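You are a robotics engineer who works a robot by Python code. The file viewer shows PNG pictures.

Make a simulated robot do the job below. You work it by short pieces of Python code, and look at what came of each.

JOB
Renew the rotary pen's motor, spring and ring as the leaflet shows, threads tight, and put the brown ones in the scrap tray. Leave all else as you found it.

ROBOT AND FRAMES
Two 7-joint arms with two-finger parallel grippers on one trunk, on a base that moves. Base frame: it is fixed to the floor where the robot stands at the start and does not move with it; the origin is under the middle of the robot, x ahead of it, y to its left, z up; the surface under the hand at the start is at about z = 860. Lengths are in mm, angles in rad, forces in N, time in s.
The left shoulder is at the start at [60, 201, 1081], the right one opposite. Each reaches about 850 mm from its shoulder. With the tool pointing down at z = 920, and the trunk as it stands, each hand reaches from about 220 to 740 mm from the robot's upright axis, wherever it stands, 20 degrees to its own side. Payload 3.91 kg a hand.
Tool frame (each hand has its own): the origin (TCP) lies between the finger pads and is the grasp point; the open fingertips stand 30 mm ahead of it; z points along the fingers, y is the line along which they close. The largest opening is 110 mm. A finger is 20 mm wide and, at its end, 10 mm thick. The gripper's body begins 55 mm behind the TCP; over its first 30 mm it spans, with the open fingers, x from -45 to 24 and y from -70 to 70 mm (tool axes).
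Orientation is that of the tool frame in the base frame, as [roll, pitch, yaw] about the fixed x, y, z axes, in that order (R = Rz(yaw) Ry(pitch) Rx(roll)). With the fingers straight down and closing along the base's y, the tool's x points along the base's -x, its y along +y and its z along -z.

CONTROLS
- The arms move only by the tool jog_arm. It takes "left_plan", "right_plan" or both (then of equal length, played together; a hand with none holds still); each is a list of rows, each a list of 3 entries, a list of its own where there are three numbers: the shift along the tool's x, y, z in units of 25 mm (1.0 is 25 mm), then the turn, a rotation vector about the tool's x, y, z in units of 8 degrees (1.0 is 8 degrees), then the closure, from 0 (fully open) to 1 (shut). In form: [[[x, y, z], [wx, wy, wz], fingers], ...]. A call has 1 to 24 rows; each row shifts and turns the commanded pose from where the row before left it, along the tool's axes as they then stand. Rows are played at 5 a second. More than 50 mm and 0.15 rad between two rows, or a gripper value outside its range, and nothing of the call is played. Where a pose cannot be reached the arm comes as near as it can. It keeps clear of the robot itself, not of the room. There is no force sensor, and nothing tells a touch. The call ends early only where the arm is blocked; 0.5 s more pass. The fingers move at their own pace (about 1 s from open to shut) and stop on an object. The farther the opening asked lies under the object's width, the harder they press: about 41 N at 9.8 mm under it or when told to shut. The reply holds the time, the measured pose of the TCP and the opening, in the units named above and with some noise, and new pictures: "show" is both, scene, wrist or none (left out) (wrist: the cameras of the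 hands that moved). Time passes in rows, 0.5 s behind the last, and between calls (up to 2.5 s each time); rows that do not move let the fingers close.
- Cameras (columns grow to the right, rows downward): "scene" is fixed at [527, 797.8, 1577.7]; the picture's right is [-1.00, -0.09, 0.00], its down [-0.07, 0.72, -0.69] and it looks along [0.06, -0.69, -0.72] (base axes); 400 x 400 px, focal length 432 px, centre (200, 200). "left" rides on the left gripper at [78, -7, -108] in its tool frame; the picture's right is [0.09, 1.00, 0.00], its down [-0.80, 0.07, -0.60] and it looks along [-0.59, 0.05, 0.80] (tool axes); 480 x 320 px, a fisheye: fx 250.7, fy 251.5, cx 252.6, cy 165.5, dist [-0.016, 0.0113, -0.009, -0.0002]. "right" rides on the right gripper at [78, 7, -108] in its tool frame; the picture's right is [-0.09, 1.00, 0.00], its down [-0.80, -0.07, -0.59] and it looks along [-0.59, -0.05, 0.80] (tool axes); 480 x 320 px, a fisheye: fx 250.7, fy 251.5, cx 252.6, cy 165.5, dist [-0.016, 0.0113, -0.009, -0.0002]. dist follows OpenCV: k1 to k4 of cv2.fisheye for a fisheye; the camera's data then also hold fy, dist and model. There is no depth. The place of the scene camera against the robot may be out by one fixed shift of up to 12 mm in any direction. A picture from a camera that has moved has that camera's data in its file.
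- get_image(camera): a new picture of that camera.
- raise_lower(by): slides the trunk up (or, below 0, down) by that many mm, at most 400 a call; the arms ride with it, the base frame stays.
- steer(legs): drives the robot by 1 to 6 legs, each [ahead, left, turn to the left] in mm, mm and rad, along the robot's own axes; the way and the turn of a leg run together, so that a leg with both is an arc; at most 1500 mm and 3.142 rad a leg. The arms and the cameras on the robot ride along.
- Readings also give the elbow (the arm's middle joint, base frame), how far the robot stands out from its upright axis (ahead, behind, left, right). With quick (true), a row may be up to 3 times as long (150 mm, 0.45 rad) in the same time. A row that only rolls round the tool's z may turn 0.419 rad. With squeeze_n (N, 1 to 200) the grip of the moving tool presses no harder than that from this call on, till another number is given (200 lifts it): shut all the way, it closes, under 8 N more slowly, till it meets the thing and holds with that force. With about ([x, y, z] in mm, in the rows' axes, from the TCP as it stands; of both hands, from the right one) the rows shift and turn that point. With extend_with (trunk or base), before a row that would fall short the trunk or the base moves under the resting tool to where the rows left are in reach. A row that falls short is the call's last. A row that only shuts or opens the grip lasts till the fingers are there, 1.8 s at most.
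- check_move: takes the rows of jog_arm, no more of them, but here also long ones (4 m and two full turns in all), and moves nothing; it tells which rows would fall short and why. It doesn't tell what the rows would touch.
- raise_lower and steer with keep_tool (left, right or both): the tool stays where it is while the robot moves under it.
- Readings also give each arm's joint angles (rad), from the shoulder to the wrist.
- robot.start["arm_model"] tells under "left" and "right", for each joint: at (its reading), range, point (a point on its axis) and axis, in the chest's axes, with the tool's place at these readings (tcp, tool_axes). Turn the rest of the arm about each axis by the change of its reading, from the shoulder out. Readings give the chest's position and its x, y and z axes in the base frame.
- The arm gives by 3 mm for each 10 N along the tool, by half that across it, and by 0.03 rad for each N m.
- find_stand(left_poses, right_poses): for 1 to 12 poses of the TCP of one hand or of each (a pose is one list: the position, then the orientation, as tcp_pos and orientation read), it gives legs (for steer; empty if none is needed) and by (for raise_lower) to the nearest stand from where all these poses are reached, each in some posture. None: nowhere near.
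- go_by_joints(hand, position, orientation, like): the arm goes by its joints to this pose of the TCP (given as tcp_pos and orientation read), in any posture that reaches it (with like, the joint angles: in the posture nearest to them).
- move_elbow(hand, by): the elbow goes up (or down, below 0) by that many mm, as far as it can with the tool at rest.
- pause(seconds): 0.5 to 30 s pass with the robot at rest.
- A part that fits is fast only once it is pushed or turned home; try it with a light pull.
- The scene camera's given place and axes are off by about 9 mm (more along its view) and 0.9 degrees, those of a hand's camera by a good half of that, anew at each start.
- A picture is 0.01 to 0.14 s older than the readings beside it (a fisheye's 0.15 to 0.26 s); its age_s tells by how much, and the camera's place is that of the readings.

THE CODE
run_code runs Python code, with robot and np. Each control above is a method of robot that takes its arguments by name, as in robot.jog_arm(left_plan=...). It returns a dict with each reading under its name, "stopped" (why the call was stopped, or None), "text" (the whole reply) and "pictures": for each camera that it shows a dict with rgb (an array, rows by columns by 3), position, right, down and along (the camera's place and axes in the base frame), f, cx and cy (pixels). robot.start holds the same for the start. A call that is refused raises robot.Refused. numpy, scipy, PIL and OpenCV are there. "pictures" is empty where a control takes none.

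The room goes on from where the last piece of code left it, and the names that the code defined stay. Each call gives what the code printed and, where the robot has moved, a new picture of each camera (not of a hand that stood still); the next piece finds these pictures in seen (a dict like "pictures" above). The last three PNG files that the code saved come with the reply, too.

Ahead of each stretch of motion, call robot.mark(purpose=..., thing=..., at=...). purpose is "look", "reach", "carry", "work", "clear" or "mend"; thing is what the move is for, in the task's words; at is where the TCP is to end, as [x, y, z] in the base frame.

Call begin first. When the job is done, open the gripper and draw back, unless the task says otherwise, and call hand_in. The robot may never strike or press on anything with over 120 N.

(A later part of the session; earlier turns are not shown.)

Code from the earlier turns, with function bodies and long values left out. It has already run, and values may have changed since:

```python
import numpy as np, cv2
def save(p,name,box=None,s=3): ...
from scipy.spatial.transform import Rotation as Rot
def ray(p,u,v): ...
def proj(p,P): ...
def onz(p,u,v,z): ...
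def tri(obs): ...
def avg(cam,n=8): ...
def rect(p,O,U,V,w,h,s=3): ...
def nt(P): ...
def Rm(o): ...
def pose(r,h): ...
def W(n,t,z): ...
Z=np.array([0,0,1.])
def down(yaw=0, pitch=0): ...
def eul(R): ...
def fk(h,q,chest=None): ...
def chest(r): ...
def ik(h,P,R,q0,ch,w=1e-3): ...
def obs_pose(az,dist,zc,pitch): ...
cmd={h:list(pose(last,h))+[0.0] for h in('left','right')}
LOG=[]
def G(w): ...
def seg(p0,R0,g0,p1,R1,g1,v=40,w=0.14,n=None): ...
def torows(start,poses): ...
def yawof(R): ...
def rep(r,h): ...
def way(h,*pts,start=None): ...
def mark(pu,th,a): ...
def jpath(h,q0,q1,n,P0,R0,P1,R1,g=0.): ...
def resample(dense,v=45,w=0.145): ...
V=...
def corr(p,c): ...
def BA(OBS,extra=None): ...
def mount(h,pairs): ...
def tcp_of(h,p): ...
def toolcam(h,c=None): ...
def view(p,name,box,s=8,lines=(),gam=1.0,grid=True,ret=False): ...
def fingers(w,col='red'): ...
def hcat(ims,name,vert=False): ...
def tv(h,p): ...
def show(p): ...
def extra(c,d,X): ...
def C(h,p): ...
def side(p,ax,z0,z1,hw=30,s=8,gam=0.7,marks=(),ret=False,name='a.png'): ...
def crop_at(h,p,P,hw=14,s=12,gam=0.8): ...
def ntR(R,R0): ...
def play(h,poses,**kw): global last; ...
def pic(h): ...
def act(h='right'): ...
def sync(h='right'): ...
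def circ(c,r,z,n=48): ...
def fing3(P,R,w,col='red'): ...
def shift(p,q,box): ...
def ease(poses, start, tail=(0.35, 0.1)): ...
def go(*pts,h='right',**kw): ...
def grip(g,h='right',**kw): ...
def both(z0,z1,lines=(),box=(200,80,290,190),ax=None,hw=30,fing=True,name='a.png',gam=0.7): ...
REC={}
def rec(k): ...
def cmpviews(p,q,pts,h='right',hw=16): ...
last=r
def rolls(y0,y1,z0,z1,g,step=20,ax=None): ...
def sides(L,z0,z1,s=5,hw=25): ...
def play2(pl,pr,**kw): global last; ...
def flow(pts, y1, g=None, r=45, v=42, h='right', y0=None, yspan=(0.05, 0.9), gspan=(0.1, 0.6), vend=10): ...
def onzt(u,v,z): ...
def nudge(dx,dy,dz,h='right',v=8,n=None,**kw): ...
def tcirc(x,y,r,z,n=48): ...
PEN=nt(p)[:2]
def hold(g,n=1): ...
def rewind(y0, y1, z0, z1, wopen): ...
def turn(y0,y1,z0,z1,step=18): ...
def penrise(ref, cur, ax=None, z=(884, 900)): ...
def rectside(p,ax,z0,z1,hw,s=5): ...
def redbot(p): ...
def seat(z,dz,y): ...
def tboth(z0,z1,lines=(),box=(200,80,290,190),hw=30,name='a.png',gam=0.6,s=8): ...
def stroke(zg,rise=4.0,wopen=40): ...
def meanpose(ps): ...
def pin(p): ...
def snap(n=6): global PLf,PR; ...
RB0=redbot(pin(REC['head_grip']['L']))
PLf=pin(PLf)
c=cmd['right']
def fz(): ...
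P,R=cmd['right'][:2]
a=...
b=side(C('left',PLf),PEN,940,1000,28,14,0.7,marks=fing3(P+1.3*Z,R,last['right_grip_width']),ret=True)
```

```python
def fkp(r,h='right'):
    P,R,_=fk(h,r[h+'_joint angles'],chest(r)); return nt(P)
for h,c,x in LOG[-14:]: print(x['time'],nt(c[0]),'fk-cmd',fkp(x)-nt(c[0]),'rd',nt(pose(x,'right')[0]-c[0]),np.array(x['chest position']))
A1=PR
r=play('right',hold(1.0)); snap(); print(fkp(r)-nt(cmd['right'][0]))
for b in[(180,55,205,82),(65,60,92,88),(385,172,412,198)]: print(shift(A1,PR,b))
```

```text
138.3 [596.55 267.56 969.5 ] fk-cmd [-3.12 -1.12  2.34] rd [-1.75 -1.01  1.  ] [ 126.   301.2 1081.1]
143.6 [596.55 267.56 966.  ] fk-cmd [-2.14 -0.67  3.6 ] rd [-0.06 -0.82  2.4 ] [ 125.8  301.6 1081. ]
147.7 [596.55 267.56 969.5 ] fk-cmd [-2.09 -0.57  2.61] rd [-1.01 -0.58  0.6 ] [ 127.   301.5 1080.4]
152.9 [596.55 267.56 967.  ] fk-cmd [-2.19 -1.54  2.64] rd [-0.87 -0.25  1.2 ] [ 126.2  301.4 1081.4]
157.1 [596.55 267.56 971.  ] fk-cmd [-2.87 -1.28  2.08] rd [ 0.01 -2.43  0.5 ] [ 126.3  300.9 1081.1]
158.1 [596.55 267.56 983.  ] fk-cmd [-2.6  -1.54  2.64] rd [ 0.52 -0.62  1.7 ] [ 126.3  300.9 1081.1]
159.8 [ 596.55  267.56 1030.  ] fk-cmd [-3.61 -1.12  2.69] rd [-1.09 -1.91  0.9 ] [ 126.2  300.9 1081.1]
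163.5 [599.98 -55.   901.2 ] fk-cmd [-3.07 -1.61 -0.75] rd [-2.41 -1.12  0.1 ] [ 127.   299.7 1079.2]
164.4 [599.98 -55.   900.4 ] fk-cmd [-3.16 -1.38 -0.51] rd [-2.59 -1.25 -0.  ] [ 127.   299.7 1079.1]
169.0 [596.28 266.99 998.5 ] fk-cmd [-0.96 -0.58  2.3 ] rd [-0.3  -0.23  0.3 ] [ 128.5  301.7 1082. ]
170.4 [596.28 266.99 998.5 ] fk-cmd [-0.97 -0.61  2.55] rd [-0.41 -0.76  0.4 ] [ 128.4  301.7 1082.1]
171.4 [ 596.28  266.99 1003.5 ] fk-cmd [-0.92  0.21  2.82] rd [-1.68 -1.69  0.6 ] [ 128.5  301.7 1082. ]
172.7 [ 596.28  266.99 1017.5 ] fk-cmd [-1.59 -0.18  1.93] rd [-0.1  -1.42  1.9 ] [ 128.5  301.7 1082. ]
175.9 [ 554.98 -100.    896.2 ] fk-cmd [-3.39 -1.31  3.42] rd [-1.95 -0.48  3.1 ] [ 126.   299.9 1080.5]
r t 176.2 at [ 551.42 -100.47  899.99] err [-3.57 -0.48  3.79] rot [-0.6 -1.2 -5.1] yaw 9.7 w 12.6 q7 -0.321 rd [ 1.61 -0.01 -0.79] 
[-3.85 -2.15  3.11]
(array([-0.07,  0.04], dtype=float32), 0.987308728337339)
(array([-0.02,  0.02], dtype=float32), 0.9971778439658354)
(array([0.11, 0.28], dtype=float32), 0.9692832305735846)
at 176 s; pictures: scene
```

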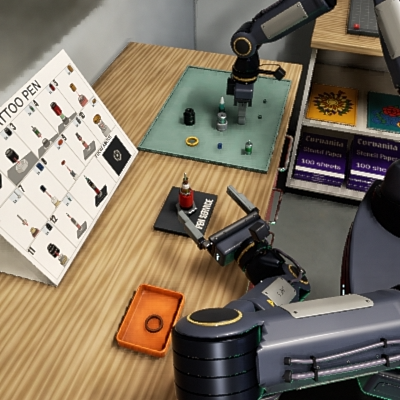

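```python
CH=(np.mean([x['chest position'] for _,_,x in LOG],0),Rot.from_matrix(np.array([chest(x)[1] for _,_,x in LOG])).mean().as_matrix()); print(CH)
def fkp(r,h='right'):
    P,R,_=fk(h,r[h+'_joint angles'],CH); return nt(P)
for h,c,x in LOG:
    if h=='right': print(x['time'],nt(c[0]),'%.0f'%yawof(c[1]),'fk-cmd',fkp(x)-nt(c[0]),np.round(ntR(fk(h,x[h+'_joint angles'],CH)[1],c[1]),1),'cam-chest',nt(tcp_of(h,x['pictures'][h])[0]-c[0]-(np.array(x['chest position'])-CH[0])) if h in x['pictures'] else '')
```

```text
(array([ 127.02,  300.82, 1080.71]), array([[ 0.99,  0.16,  0.  ],
       [-0.16,  0.99, -0.  ],
       [-0.  , -0.  ,  1.  ]]))
6.4 [ 724.98  289.99 1095.  ] -0 fk-cmd [-3.71  0.47  2.04] [-0.1 -4.2 -2.6] cam-chest 
8.2 [ 589.98  260.99 1095.  ] 10 fk-cmd [-3.13 -0.29  1.57] [ 0.7 -4.3  0.1] cam-chest 
17.1 [ 597.48  265.59 1058.  ] 10 fk-cmd [-1.56 -0.61  0.03] [-1.7 -1.2 -1.7] cam-chest [-0.9  -0.99 -0.23]
18.8 [ 596.08  266.49 1034.7 ] 10 fk-cmd [-2.13  0.75  1.35] [ 2.8  3.  -0.8] cam-chest [-0.21 -0.75  0.51]
20.4 [ 596.03  266.79 1034.7 ] 10 fk-cmd [-1.51  0.43  2.32] [ 1.9  3.7 -1.6] cam-chest [-0.33  0.59  2.33]
21.3 [ 596.03  266.79 1039.2 ] 10 fk-cmd [-1.21  0.25  0.43] [ 0.5  5.2 -1.3] cam-chest [-0.62 -0.91 -0.21]
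22.2 [ 596.03  266.79 1034.7 ] 10 fk-cmd [-1.64  0.86  2.48] [ 1.9  3.4 -0.6] cam-chest [0.31 0.27 2.94]
24.5 [ 596.31  267.88 1034.9 ] 55 fk-cmd [-1.9  -1.05  1.78] [-1.3 -1.2 -5.7] cam-chest [-1.25 -0.33  1.43]
26.3 [ 596.29  267.87 1034.9 ] 115 fk-cmd [-1.68 -0.79  2.57] [-0.2 -1.4 -0.7] cam-chest [-1.28 -1.26  3.4 ]
27.1 [ 596.29  267.87 1038.9 ] 115 fk-cmd [-2.15 -1.27 -0.06] [ 0.4 -0.6 -6.3] cam-chest [-1.31 -2.84  0.56]
29.7 [ 596.29  267.87 1034.9 ] 115 fk-cmd [-1.47 -1.54  2.3 ] [-1.5 -1.2 -7.2] cam-chest [0.71 1.27 0.61]
32.8 [ 596.29  267.87 1045.9 ] 115 fk-cmd [-2.22 -0.9  -3.66] [-2.   0.1 -4.6] cam-chest [ 0.03  0.39 -4.  ]
34.1 [ 596.29  267.87 1048.9 ] 115 fk-cmd [-2.   -1.29 -3.77] [-1.3 -2.  -3.8] cam-chest [ 0.89 -1.54 -3.6 ]
35.2 [ 596.29  267.87 1038.9 ] 115 fk-cmd [-2.25 -0.21  4.38] [ 1.6 -5.9 -2.3] cam-chest [0.57 0.25 3.53]
38.2 [ 596.27  267.86 1034.5 ] -65 fk-cmd [-2.09 -0.6   1.5 ] [-2.1 -1.7 -3.4] cam-chest [-1.36  0.45  1.5 ]
39.0 [ 596.27  267.86 1034.5 ] -65 fk-cmd [-1.67 -0.47  2.08] [-1.8 -2.6 -3.4] cam-chest [-0.98  0.43  1.99]
42.6 [ 596.25  267.85 1038.5 ] 115 fk-cmd [-2.43 -0.48  2.56] [ 5.4 -1.4 -1.5] cam-chest [-0.5   1.16  1.07]
43.9 [ 596.25  267.85 1047.5 ] 115 fk-cmd [-2.47 -1.9   2.76] [ 5.1 -1.4 -7.1] cam-chest [-0.26 -0.18  0.37]
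45.1 [ 596.25  267.85 1061.5 ] 115 fk-cmd [-2.48 -0.89  2.63] [ 5.5 -0.5 -5.1] cam-chest [0.15 0.61 0.96]
48.7 [ 616.98 -135.    945.  ] 20 fk-cmd [-1.97 -0.5   2.32] [-3.2 -3.7  1.1] cam-chest [ 1.78 -0.27 -1.1 ]
49.8 [ 618.17 -131.89  926.5 ] 20 fk-cmd [-2.95 -0.83  1.1 ] [-1.7 -1.8  1.9] cam-chest [-0.22 -1.02 -1.87]
51.3 [ 618.51 -131.12  912.5 ] 20 fk-cmd [-2.68 -1.31  1.93] [-2.1 -2.7  1.1] cam-chest [ 0.7   0.09 -0.86]
51.7 [ 618.51 -131.12  911.5 ] 20 fk-cmd [-1.59 -0.7   3.03] [-3.2 -3.1  2.5] cam-chest [0.99 0.07 0.08]
52.5 [ 618.51 -131.12  911.5 ] 20 fk-cmd [-3.18 -0.59  0.19] [ 0.4 -7.6  2.2] cam-chest [ 0.73 -1.26 -1.68]
57.8 [ 596.31  267.88 1027.71] -140 fk-cmd [-1.75 -2.62  3.87] [-1.1 -0.1 -2.6] cam-chest [-0.26 -1.48  3.39]
59.1 [596.31 267.88 998.  ] -140 fk-cmd [-1.36 -1.71  3.93] [-1.9 -1.   2.1] cam-chest [ 0.01 -0.08  0.55]
60.5 [596.57 267.57 998.  ] -140 fk-cmd [-1.57 -0.82  3.39] [ 1.8 -2.4 -5. ] cam-chest [ 0.39 -0.31  2.  ]
63.3 [596.55 267.56 998.6 ] -38 fk-cmd [-2.08 -1.08  3.71] [-0.4 -3.8 -6.6] cam-chest [0.16 0.27 2.73]
66.9 [ 596.53  267.56 1001.  ] -160 fk-cmd [-2.33 -0.96  5.28] [ 5.5  1.3 -1.9] cam-chest [-1.72 -0.4   2.42]
72.3 [596.55 267.56 999.  ] -150 fk-cmd [-1.07 -1.86  3.57] [2.3 0.9 1.3] cam-chest [ 0.99 -0.18  1.69]
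77.0 [ 596.55  267.56 1001.5 ] -155 fk-cmd [-2.16 -0.88  2.2 ] [ 5.2  1.5 -2.2] cam-chest [-0.45 -1.76  0.65]
77.9 [ 596.55  267.56 1006.  ] -155 fk-cmd [-2.44 -0.97  3.63] [ 6.  -0.6 -0.9] cam-chest [-0.44  0.67  2.58]
83.6 [ 596.55  267.56 1000.  ] -150 fk-cmd [-2.27 -0.66  4.15] [ 0.4 -0.  -4.9] cam-chest [-1.17  0.91  3.45]
88.3 [ 596.55  267.56 1005.  ] -155 fk-cmd [-2.08 -0.93  2.11] [ 2.3 -0.1 -4. ] cam-chest [ 0.05 -0.26  0.91]
93.9 [ 596.55  267.56 1001.  ] -150 fk-cmd [-1.73 -0.47  3.02] [2.5 0.1 3. ] cam-chest [ 0.27 -0.29  1.47]
97.9 [ 596.55  267.56 1006.  ] -155 fk-cmd [-2.92 -0.9   2.41] [ 1.7 -2.5 -2.1] cam-chest [-1.24  1.    1.57]
100.0 [ 596.55  267.56 1040.  ] -155 fk-cmd [-2.84 -0.54  1.8 ] [ 0.7 -3.  -1.5] cam-chest [-0.54  0.31  0.23]
103.3 [689.98 -55.   900.3 ] 110 fk-cmd [-1.68 -2.26  5.56] [ 1.2 -3.9 -4.1] cam-chest [ 0.84 -1.33  3.56]
104.8 [689.98 -55.   901.3 ] 110 fk-cmd [-2.49 -1.02  2.44] [ 2.8 -4.  -4.9] cam-chest [0.12 0.19 0.51]
109.4 [596.55 267.56 984.  ] 10 fk-cmd [-2.73 -1.2   1.66] [ 1.6 -7.7  1.5] cam-chest [-0.81 -0.89 -0.07]
111.4 [596.64 267.07 983.2 ] 10 fk-cmd [-2.11 -1.02  1.27] [-1.1 -0.2 -1. ] cam-chest [ 0.25 -0.77  0.18]
112.3 [596.64 267.07 988.2 ] 10 fk-cmd [-2.09 -1.05  0.96] [-0.7 -7.9  1.1] cam-chest [-0.74  0.43  0.91]
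113.5 [ 596.64  267.07 1010.2 ] 10 fk-cmd [-1.89 -1.25  1.7 ] [ 1.3 -9.4  0. ] cam-chest [-0.59  0.22  0.42]
117.8 [569.98 541.98 895.5 ] -90 fk-cmd [-1.32 -1.4   2.71] [ 2.7 -5.4 -0.7] cam-chest [-1.22 -2.07  1.21]
118.9 [569.98 541.98 893.5 ] -90 fk-cmd [-0.45 -0.79  2.93] [ 2.4 -5.3 -0.9] cam-chest [-0.29 -1.35 -0.4 ]
122.4 [596.55 267.56 964.  ] -150 fk-cmd [-1.66 -1.5   2.85] [ 4.8 -1.1 -0.5] cam-chest [ 0.18 -0.93  2.2 ]
123.6 [596.55 267.56 964.  ] -150 fk-cmd [-1.57 -0.45  3.69] [ 4.9 -1.7  1.6] cam-chest [-0.83 -1.11  2.78]
128.3 [596.55 267.56 966.  ] -155 fk-cmd [-2.22 -0.58  2.62] [ 2.   1.6 -4.3] cam-chest [-0.18 -0.65  1.15]
134.2 [596.55 267.56 965.  ] -150 fk-cmd [-2.13 -1.48  2.03] [ 3.5 -0.5 -6.6] cam-chest [-1.42 -1.52  0.83]
138.3 [596.55 267.56 969.5 ] -155 fk-cmd [-2.03 -1.28  2.08] [ 3.7 -0.6 -3. ] cam-chest [ 1.44 -1.05  1.47]
143.6 [596.55 267.56 966.  ] -150 fk-cmd [-0.81 -1.22  3.27] [ 5.1 -1.3 -3.9] cam-chest [ 1.53 -1.35  2.18]
147.7 [596.55 267.56 969.5 ] -155 fk-cmd [-1.94 -1.24  3.04] [ 7.  -3.2  0.5] cam-chest [ 0.2  -2.25  0.84]
152.9 [596.55 267.56 967.  ] -150 fk-cmd [-1.28 -1.96  1.9 ] [-0.1 -1.3 -8.7] cam-chest [ 1.98 -1.05  0.86]
157.1 [596.55 267.56 971.  ] -155 fk-cmd [-2.14 -1.26  1.76] [ 4.5 -1.1 -3.3] cam-chest [ 0.76 -0.6   1.09]
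158.1 [596.55 267.56 983.  ] -155 fk-cmd [-1.86 -1.52  2.33] [ 2.9 -3.  -6.9] cam-chest [0.49 0.2  1.19]
159.8 [ 596.55  267.56 1030.  ] -155 fk-cmd [-2.79 -1.08  2.33] [ 4.5 -3.5 -5.1] cam-chest [-0.49 -0.77  1.65]
163.5 [599.98 -55.   901.2 ] 110 fk-cmd [-3.25 -0.66  1.02] [ 3.2 -4.9 -3.5] cam-chest [-2.15  0.33  1.5 ]
164.4 [599.98 -55.   900.4 ] 110 fk-cmd [-3.35 -0.43  1.36] [ 3.7 -4.1 -3.2] cam-chest [-2.8  -1.46  1.44]
169.0 [596.28 266.99 998.5 ] 10 fk-cmd [-2.27 -1.71  1.03] [ 1.3 -3.3 -5.8] cam-chest [-1.46 -2.63 -0.25]
170.4 [596.28 266.99 998.5 ] 10 fk-cmd [-2.19 -1.66  1.13] [ 0.7  0.3 -6.7] cam-chest [-1.57 -2.44  0.71]
171.4 [ 596.28  266.99 1003.5 ] 10 fk-cmd [-2.23 -0.91  1.54] [ 0.8 -0.3 -5.6] cam-chest [-2.28 -1.61 -0.46]
172.7 [ 596.28  266.99 1017.5 ] 10 fk-cmd [-2.9  -1.31  0.67] [ 0.3  1.  -7.2] cam-chest [-1.38 -1.16  0.02]
175.9 [ 554.98 -100.    896.2 ] 10 fk-cmd [-2.62 -0.28  3.57] [ 1.2 -2.8 -5.5] cam-chest [-2.7   0.63  4.12]
176.2 [ 554.98 -100.    896.2 ] 10 fk-cmd [-3.1  -1.02  3.35] [ 0.1 -1.7 -6.9] cam-chest [-2.74  0.7   4.1 ]
at 176 s; pictures: none, as the robot has not moved
```

```python
def play(h,poses,**kw):
    global last
    for i in range(0,len(poses),24):
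        ch=poses[i:i+24]
        r=robot.jog_arm(**{h+'_plan':torows(cmd[h],ch)},show='wrist',**kw); last=r
        cmd[h]=list(ch[-1]); LOG.append((h,ch[-1],r))
        p=r['pictures'][h]; P,R=tcp_of(h,p); F=fkp(r,h); RF=fk(h,r[h+'_joint angles'],CH)[1]
        print(h[0],'t',r['time'],'cmd',nt(cmd[h][0]),'fk-cmd',F-nt(cmd[h][0]),'fkz %.1f'%F[2],'cam',nt(P-cmd[h][0]),'rot',np.round(ntR(RF,cmd[h][1]),1),'w',r[h+'_grip_width'],'q7',r[h+'_joint angles'][6],r['stopped'] or '')
        if r['stopped']:
            print(r['text']); cmd[h]=[P,R,ch[-1][2]]; raise RuntimeError('stopped')
    return r
A1=PR
r=go(dict(d=(0,0,-4),n=2)); rec('wash_park')
hcat([view(A1,'',(212,105,276,175),9,gam=.7,ret=True),view(PR,'',(212,105,276,175),9,gam=.7,ret=True),side(C('left',PLf),(555,-100),850,900,20,12,0.8,ret=True)],'a.png')
```

```text
r t 177.1 cmd [ 554.98 -100.    892.2 ] fk-cmd [-3.14 -0.35  4.87] fkz 897.1 cam [-2.22 -1.37  7.  ] rot [ 0.8  1.7 -4.1] w 12.5 q7 -0.321
at 177 s; pictures: scene, a.png
```

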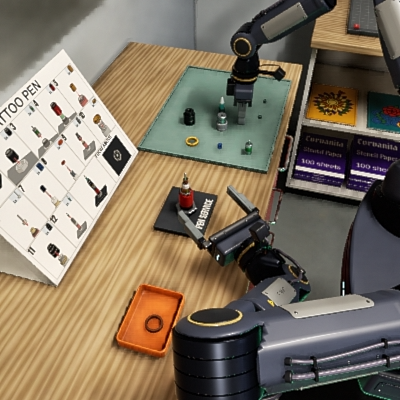

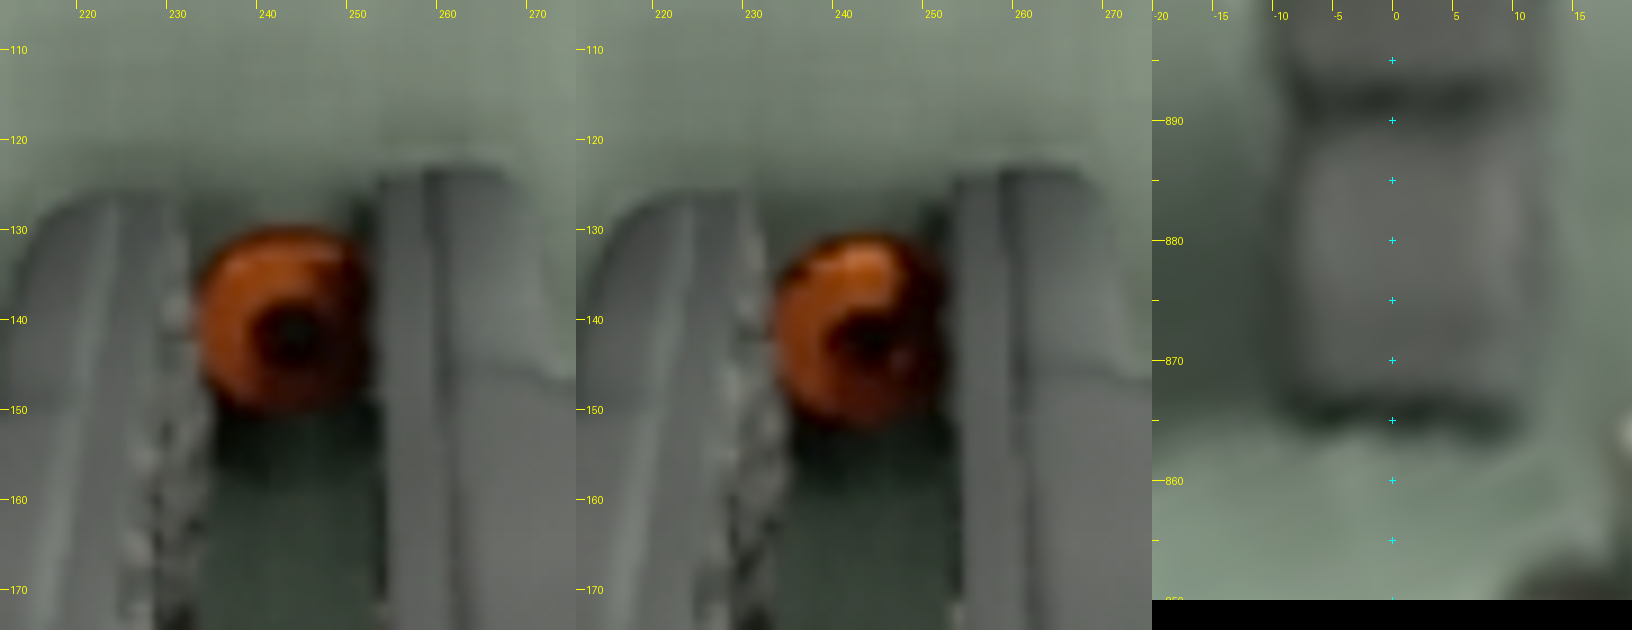

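```python
mark('clear','orange washer',(555,-100,950))
c=cmd['right']; r=play('right',[(c[0]+1.5*Z,c[1],1.0),(c[0]+1.5*Z,c[1],G(24))]); rec('wash_rel')
mark('reach','brown spring',(596.5,267.3,988))
r=play('right',flow([(555,-100,1010),(596.5,267.3,1060),(596.5,267.3,988)],10,r=50,vend=7))
snap()
P,R=cmd['right'][:2]
a=view(tv('right',PR),'',(215,105,270,180),10,[(tcirc(0,0,5.6,989-969),'yellow'),(tcirc(0,0,1.7,989-985),'yellow')],0.7,ret=True)
b=side(C('left',PLf),PEN,935,995,28,13,0.7,marks=fing3(P+1.0*Z,R,last['right_grip_width']),ret=True); hcat([view(REC['wash_rel']['R'],'',(215,105,270,180),10,gam=.7,ret=True),a,b],'a.png')
```

```text
r t 178.0 cmd [ 554.98 -100.    893.7 ] fk-cmd [-2.52 -1.8   3.94] fkz 897.6 cam [-0.97 -1.96  3.34] rot [ 0.8 -0.2 -6.6] w 23.3 q7 -0.323 
r t 181.6 cmd [596.48 267.29 988.  ] fk-cmd [-2.03 -1.75  1.63] fkz 989.6 cam [ 0.28 -2.03  0.96] rot [ 0.1  0.7 -6.5] w 23.7 q7 0.483
at 182 s; pictures: scene, right, a.png
```

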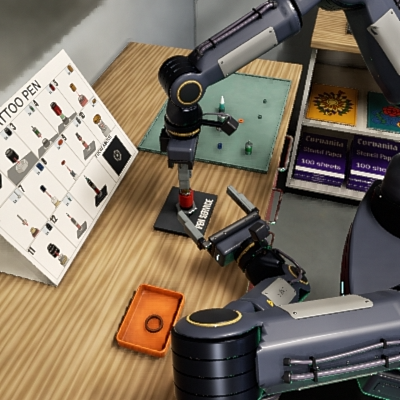

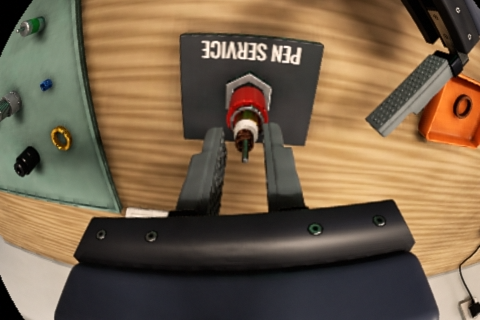

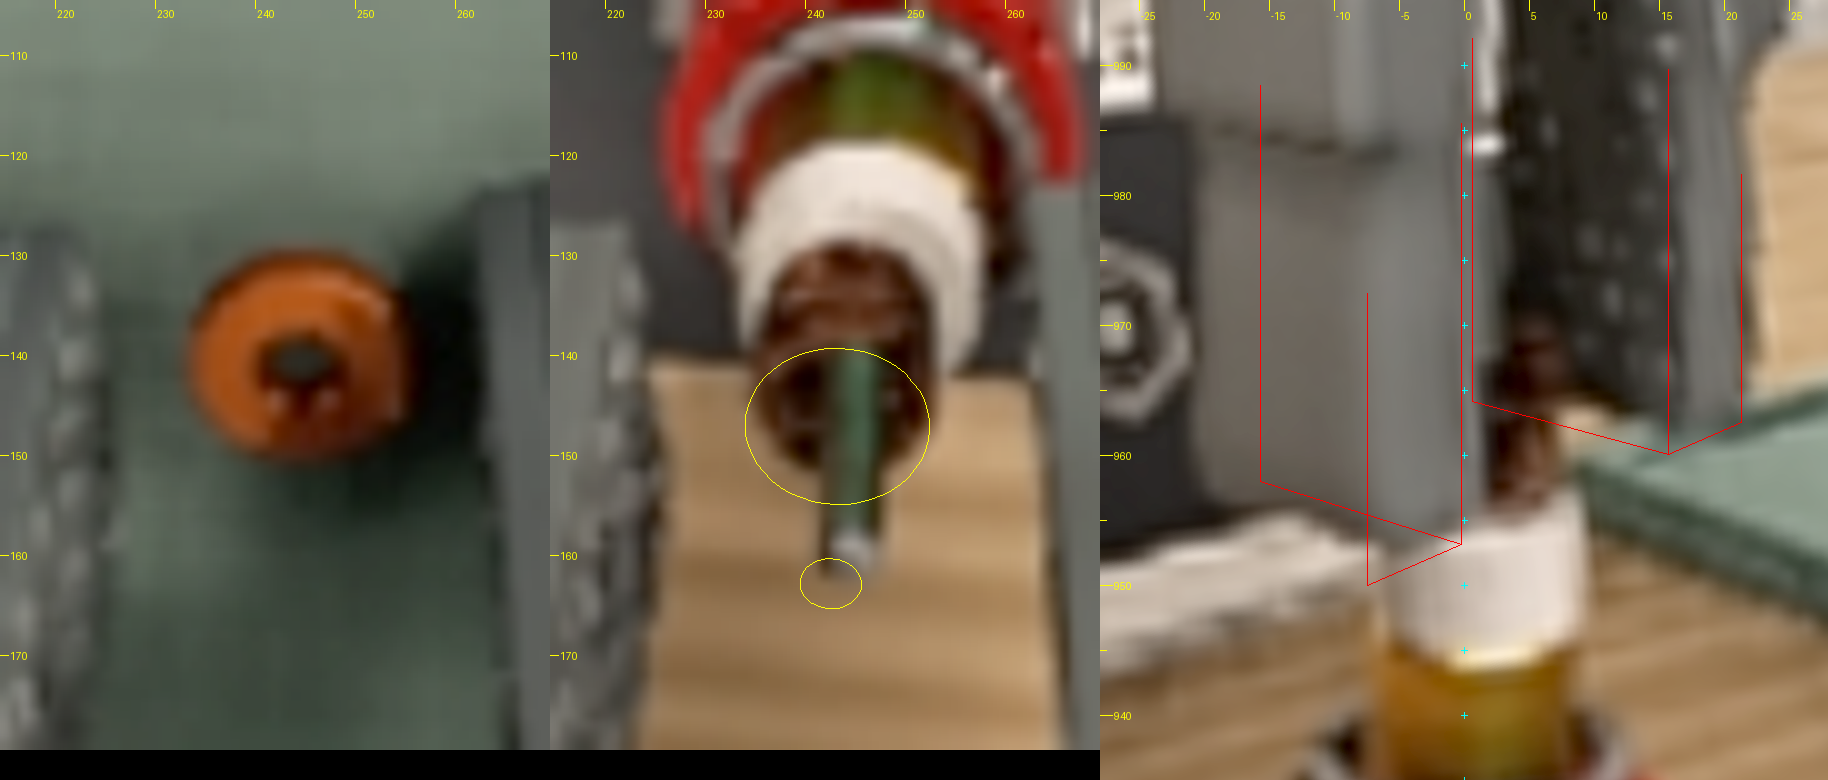

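```python
c=cmd['right']; p=c[0]+0.7*c[1][:,1]+0.5*c[1][:,0]-0.8*Z
mark('work','brown spring',(596,268,1020))
r=play('right',[(p,c[1],c[2]),(p,c[1],1.0)],squeeze_n=8); rec('spr_grip')
r=go(dict(d=(0,0,7),n=2)); rec('spr_mid')
hcat([side(C('left',x),PEN,935,1000,16,13,0.7,ret=True) for x in(REC['spr_grip']['L'],PLf)]+[view(x,'',(222,105,266,175),11,gam=.7,ret=True) for x in(REC['spr_grip']['R'],PR)],'a.png')
```

```text
r t 183.3 cmd [595.87 267.89 987.2 ] fk-cmd [-2.06 -1.46  2.75] fkz 990.0 cam [-0.1  -1.52  2.57] rot [-1.1 -0.6 -5.7] w 11.0 q7 0.485 
r t 184.2 cmd [595.87 267.89 994.2 ] fk-cmd [-2.93 -1.48  1.74] fkz 995.9 cam [-0.3  -2.06  1.03] rot [-2.2  0.3 -4.7] w 10.9 q7 0.483
at 184 s; pictures: scene, right, a.png
```

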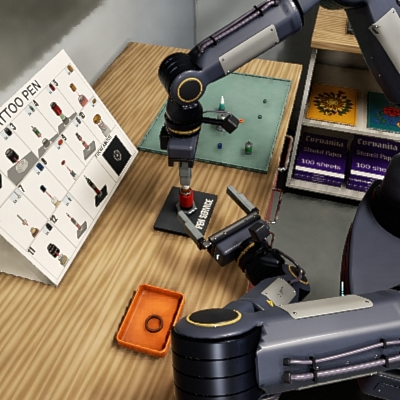

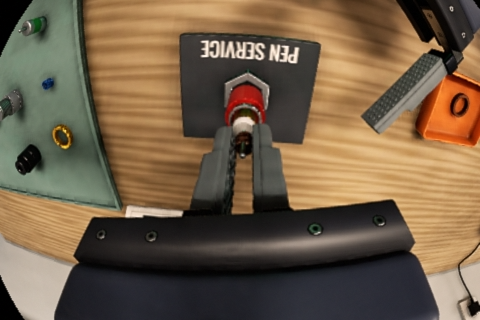

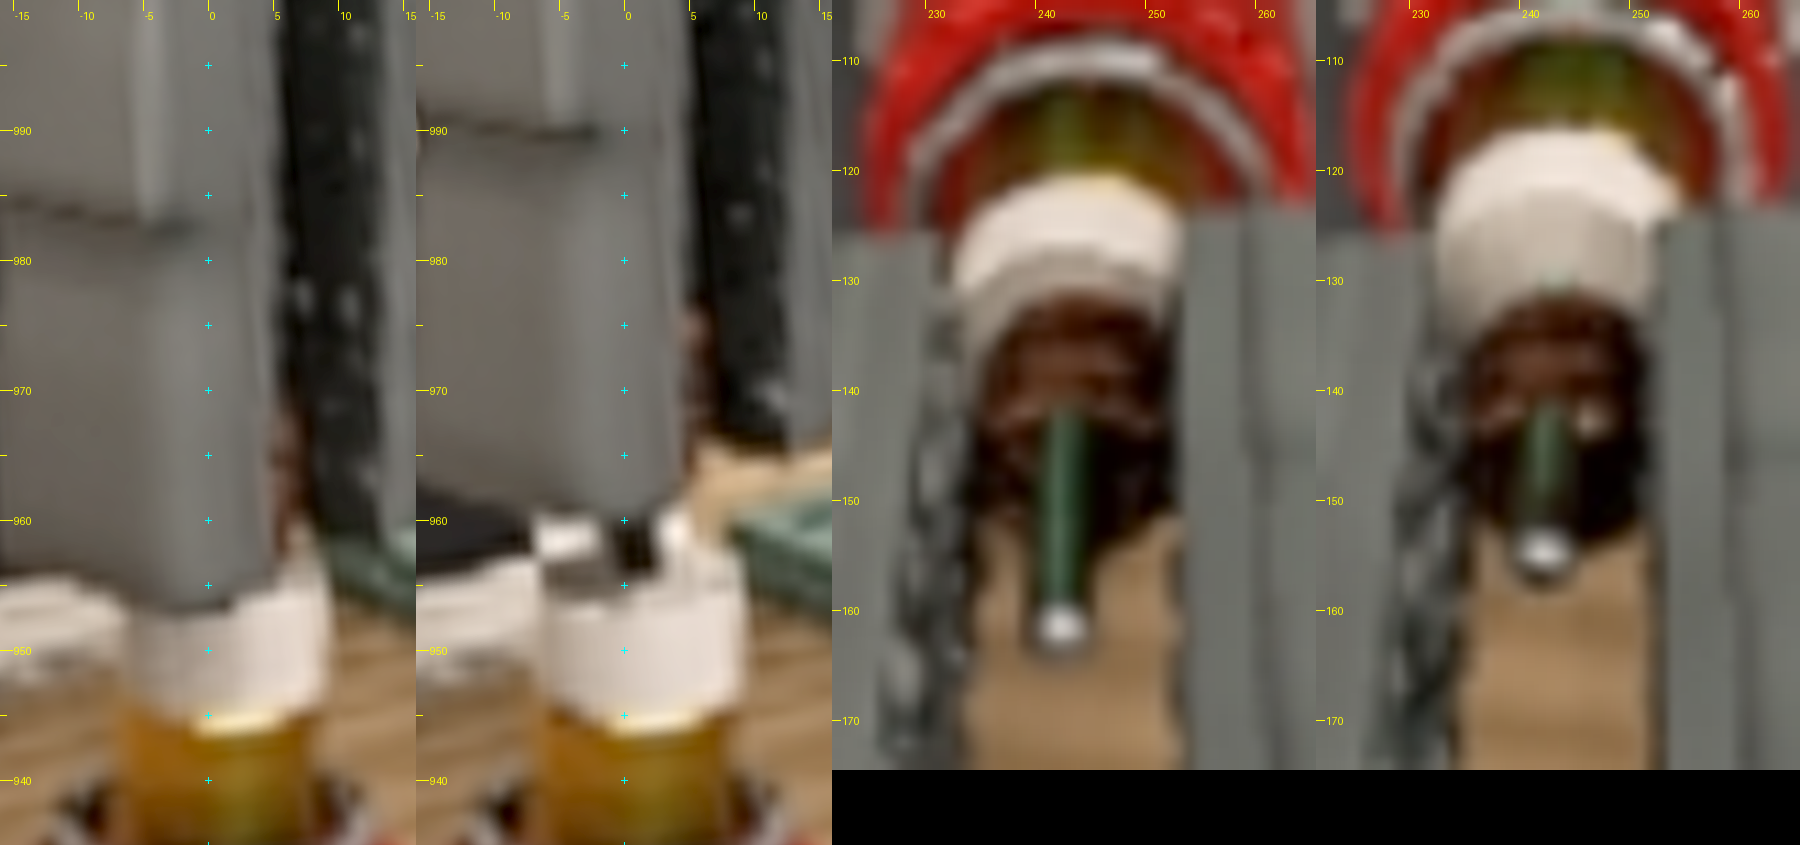

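```python
mark('carry','brown spring',(595,505,896))
r=go(dict(d=(0,0,25),v=8)); rec('spr_out')
r=play('right',flow([(596,268,1055),(595,505,1040),(595,505,895.5)],-90,r=45,yspan=(0.1,0.75),vend=6)); snap()
hcat([side(C('left',REC['spr_out']['L']),PEN,920,1000,20,11,0.7,ret=True),view(REC['spr_out']['R'],'',(222,95,266,175),11,gam=.7,ret=True),view(PR,'',(200,85,290,175),9,gam=.7,ret=True)],'a.png')
```

```text
r t 185.5 cmd [ 595.87  267.89 1019.2 ] fk-cmd [-2.46 -1.46  1.85] fkz 1021.0 cam [-0.58 -0.11  0.16] rot [-1.4 -0.9 -5.7] w 10.9 q7 0.471 
r t 190.2 cmd [594.98 504.98 895.5 ] fk-cmd [-0.21 -1.32  4.97] fkz 900.5 cam [ 0.91 -1.64  0.66] rot [ 3.4 -2.8 -3.1] w 10.9 q7 2.351
at 190 s; pictures: scene, right, a.png
```

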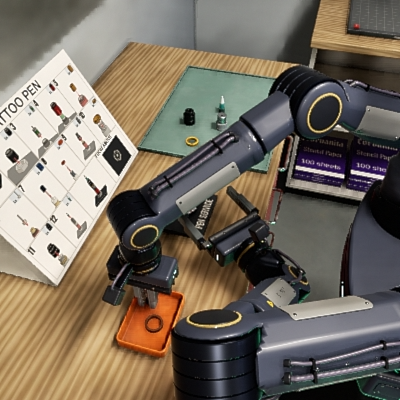

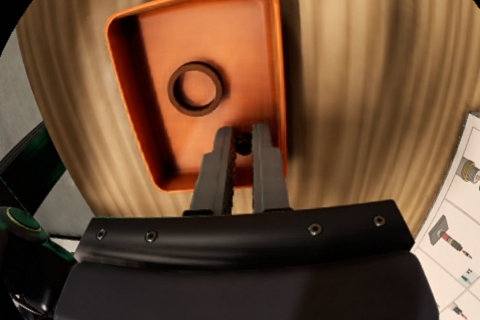

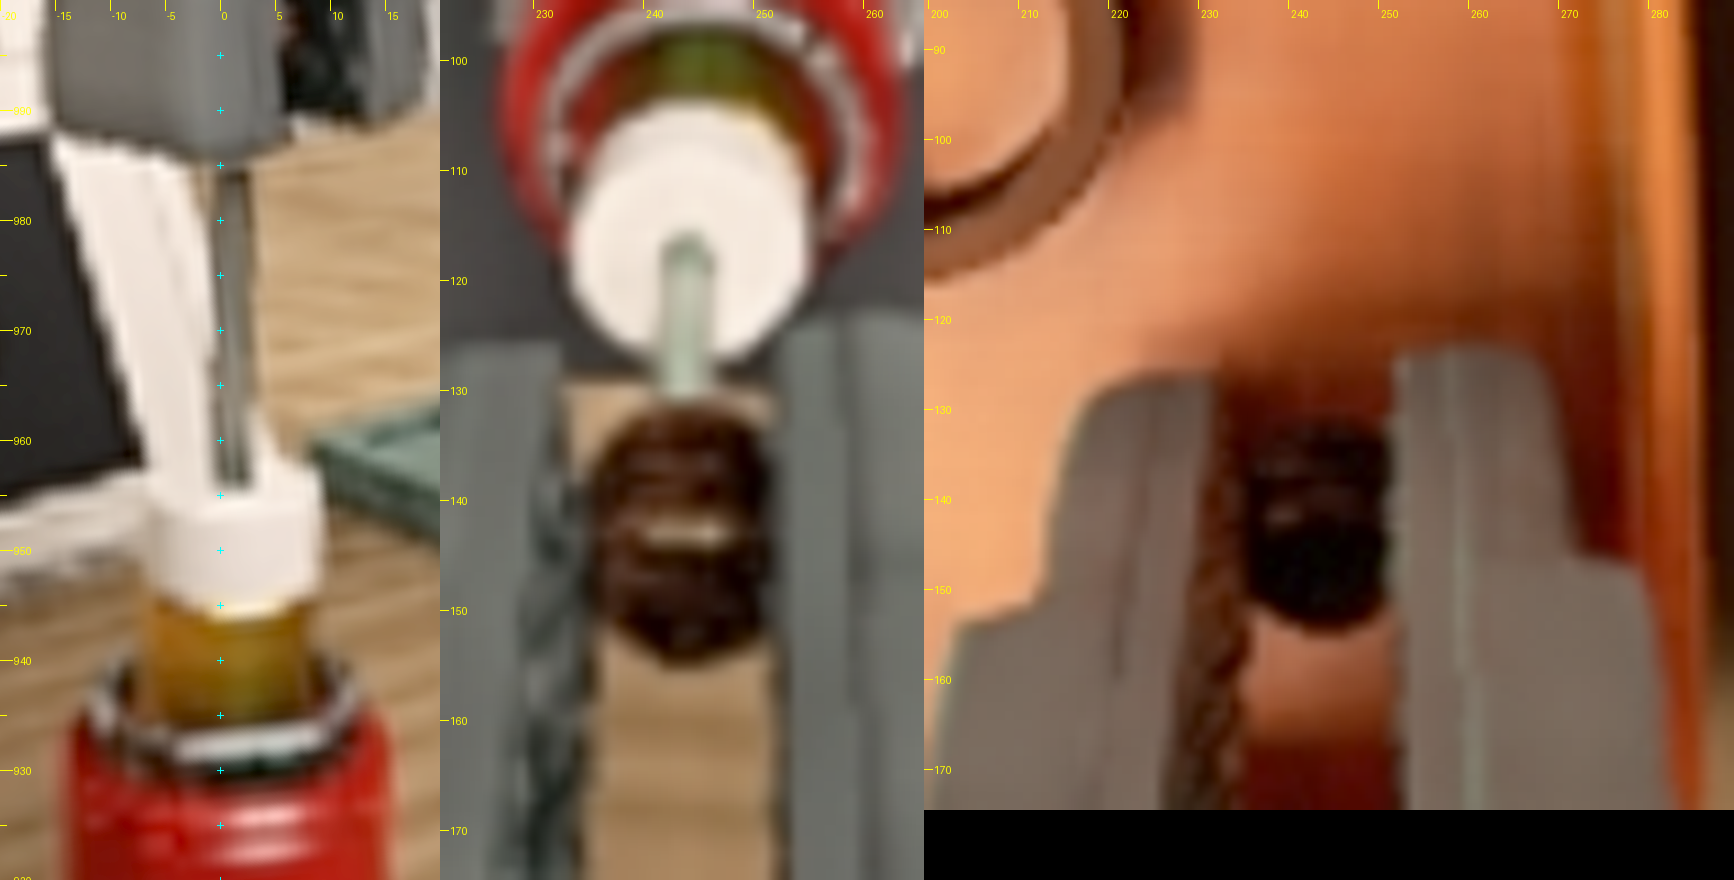

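```python
mark('clear','brown spring',(595,505,950))
c=cmd['right']; r=play('right',[(c[0]-2.5*Z,c[1],1.0),(c[0]-2.5*Z,c[1],1.0),(c[0]-2.5*Z,c[1],G(17))]); rec('oldspr_rel')
mark('reach','plunger',(596.1,267.7,977))
r=play('right',flow([(595,505,1050),(596.1,267.7,1060),(596.1,267.7,977)],10,g=G(30),r=42,yspan=(0.25,0.85),gspan=(0.3,0),vend=7))
snap()
def chk(lines,z0,z1,box=(215,105,270,180),extra=(),hw=28,dz=None):
    P,R=cmd['right'][:2]; dz=fkp(last)[2]-nt(P)[2] if dz is None else dz
    a=view(tv('right',PR),'',box,10,lines,0.7,ret=True)
    b=side(C('left',PLf),PEN,z0,z1,hw,13,0.7,marks=fing3(P+dz*Z,R,last['right_grip_width']),ret=True); hcat(list(extra)+[a,b],'a.png')
zt=fkp(last)[2]
chk([(tcirc(0,0,8,zt-956.5),'yellow'),(tcirc(0,0,1.7,zt-985),'yellow')],925,990,extra=[view(REC['oldspr_rel']['R'],'',(215,105,270,180),10,gam=.7,ret=True)])
```

```text
r t 191.3 cmd [594.98 504.98 893.  ] fk-cmd [-0.88 -1.7   4.49] fkz 897.5 cam [-0.69 -0.06  1.12] rot [  0.8  -1.  -11.8] w 16.9 q7 2.36 
r t 195.9 cmd [596.08 267.69 977.  ] fk-cmd [-3.39 -1.96  2.78] fkz 979.8 cam [-1.47 -0.85  1.7 ] rot [-0.6 -3.1 -6.7] w 29.9 q7 0.487
at 196 s; pictures: scene, right, a.png
```

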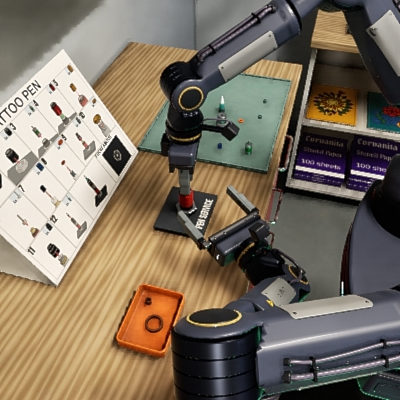

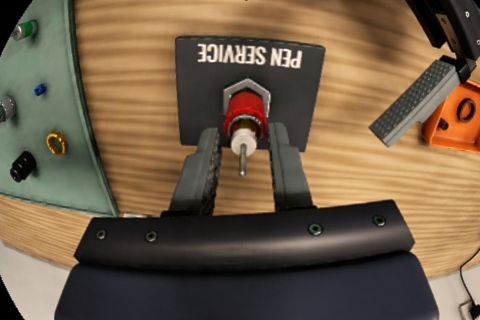

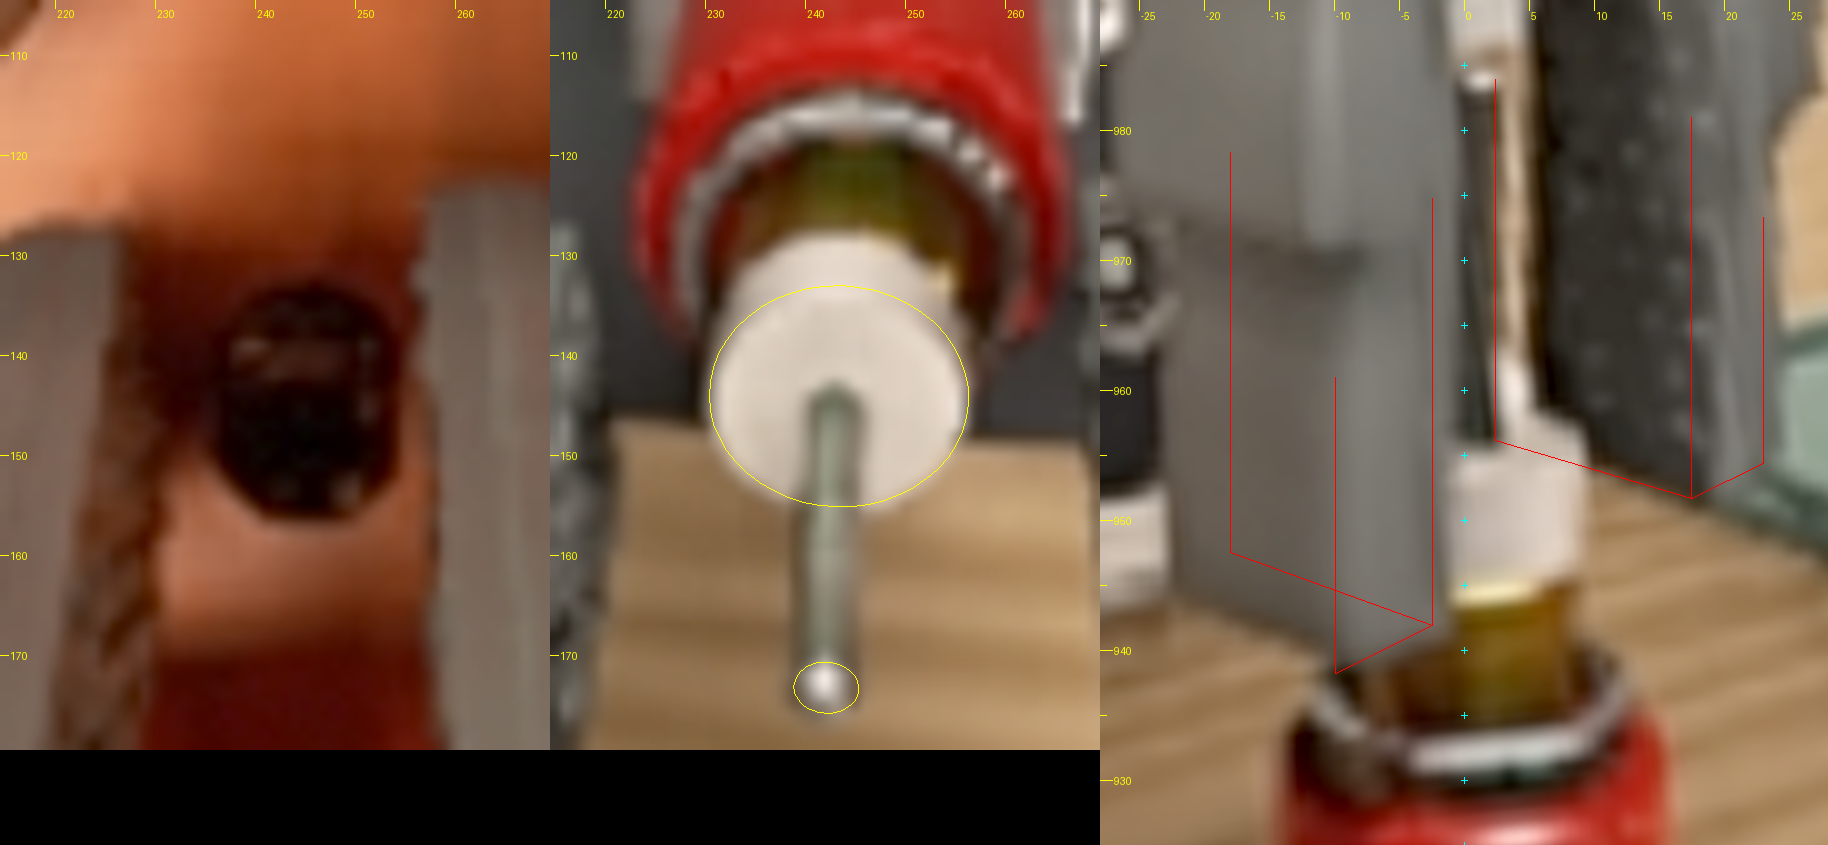

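```python
mark('work','plunger',(596.1,267.7,1000))
r=grip(1.0,squeeze_n=15); rec('plu_grip')
r=go(dict(d=(0,0,5),n=2)); rec('plu_mid'); print(redbot(PLf)-RB0)
hcat([side(C('left',x),PEN,915,980,18,13,0.7,ret=True) for x in(REC['plu_grip']['L'],PLf)]+[view(x,'',(222,105,266,180),10,gam=.7,ret=True) for x in(REC['plu_grip']['R'],PR)],'a.png')
```

```text
r t 197.8 cmd [596.08 267.69 977.  ] fk-cmd [-2.17 -1.26  3.26] fkz 980.3 cam [-1.05 -0.79  1.59] rot [ 0.2 -4.9 -7.2] w 14.5 q7 0.487 
r t 198.7 cmd [596.08 267.69 982.  ] fk-cmd [-1.9  -1.23  3.51] fkz 985.5 cam [ 0.65 -1.37  2.42] rot [ 1.2 -5.3 -6.6] w 14.5 q7 0.483 
0.3884315952658426
at 199 s; pictures: scene, right, a.png
```

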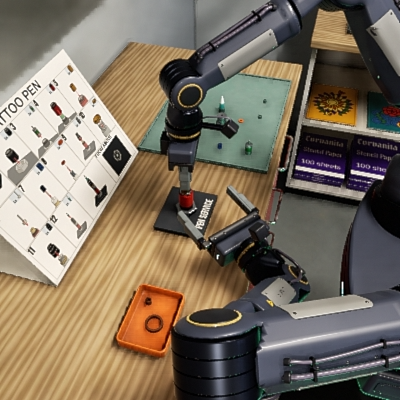

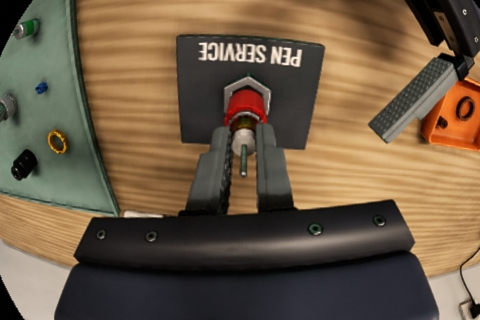

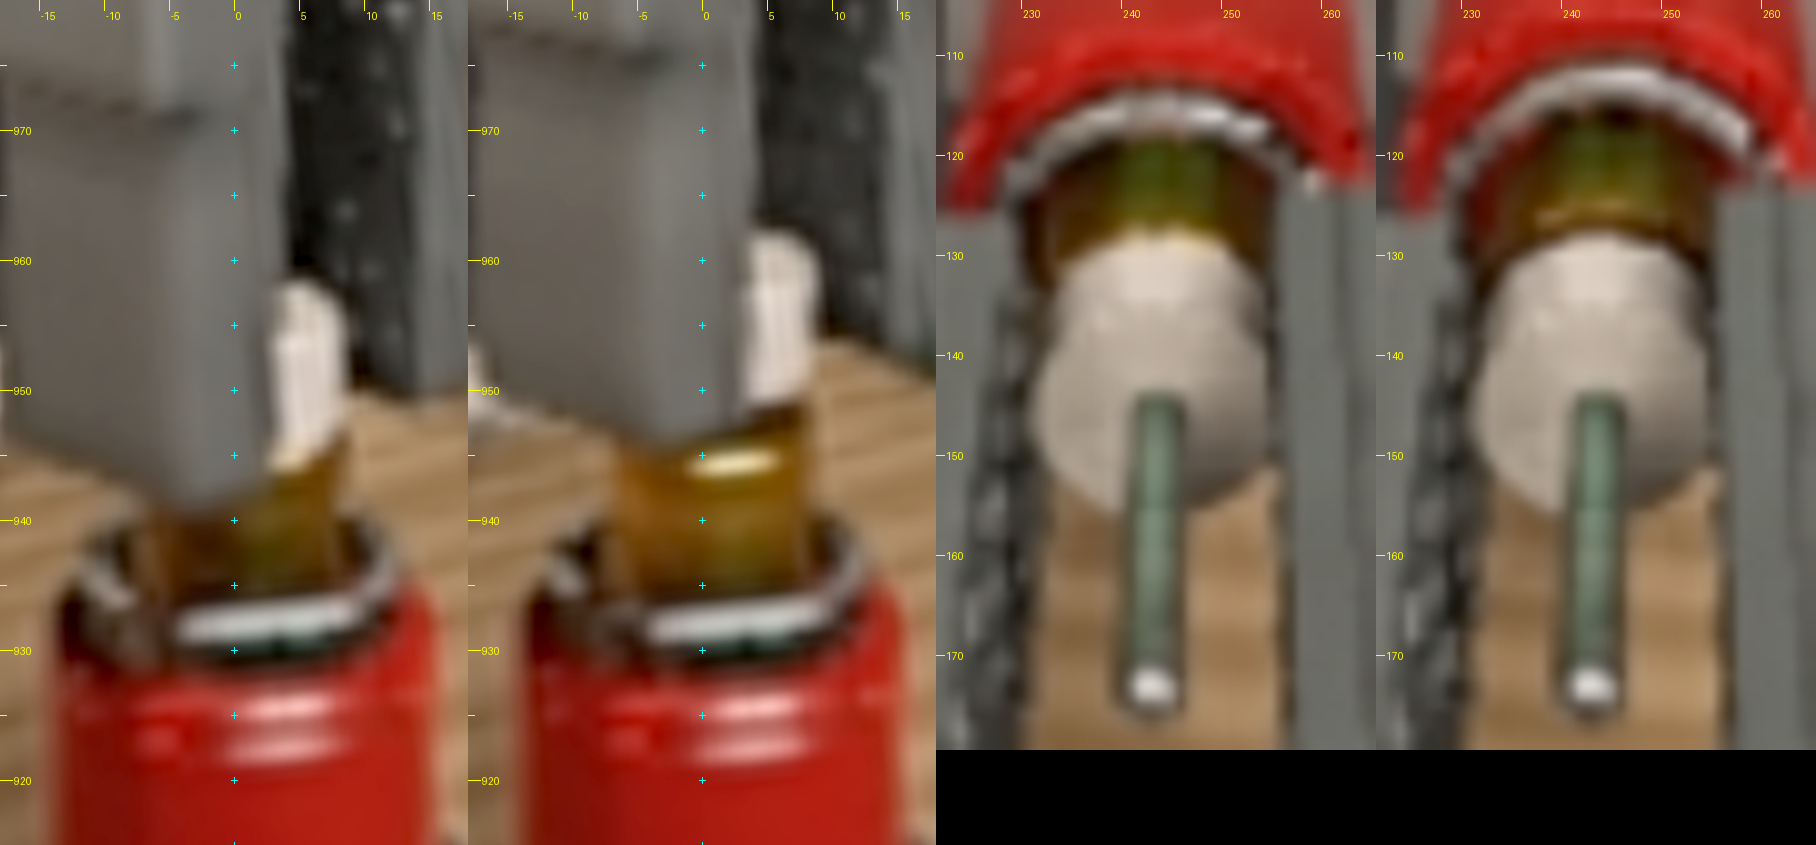

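```python
mark('carry','plunger',(596.1,267.7,1002))
r=go(dict(d=(0,0,20),v=7)); rec('plu_out')
PLf=pin(avg('left',20))
hcat([side(C('left',PLf),PEN,920,990,18,13,0.6,ret=True),view(PR,'',(222,100,266,180),11,gam=.7,ret=True),view(REC['wash_park']['R'],'',(172,45,212,90),12,gam=.7,ret=True),view(REC['wash_park']['R'],'',(58,52,98,97),12,gam=.7,ret=True)],'a.png')
```

```text
r t 199.9 cmd [ 596.08  267.69 1002.  ] fk-cmd [-2.8  -0.2   2.66] fkz 1004.7 cam [-0.33 -1.53  1.51] rot [ 1.4 -2.4 -6.3] w 14.5 q7 0.475
at 200 s; pictures: scene, right, a.png
```

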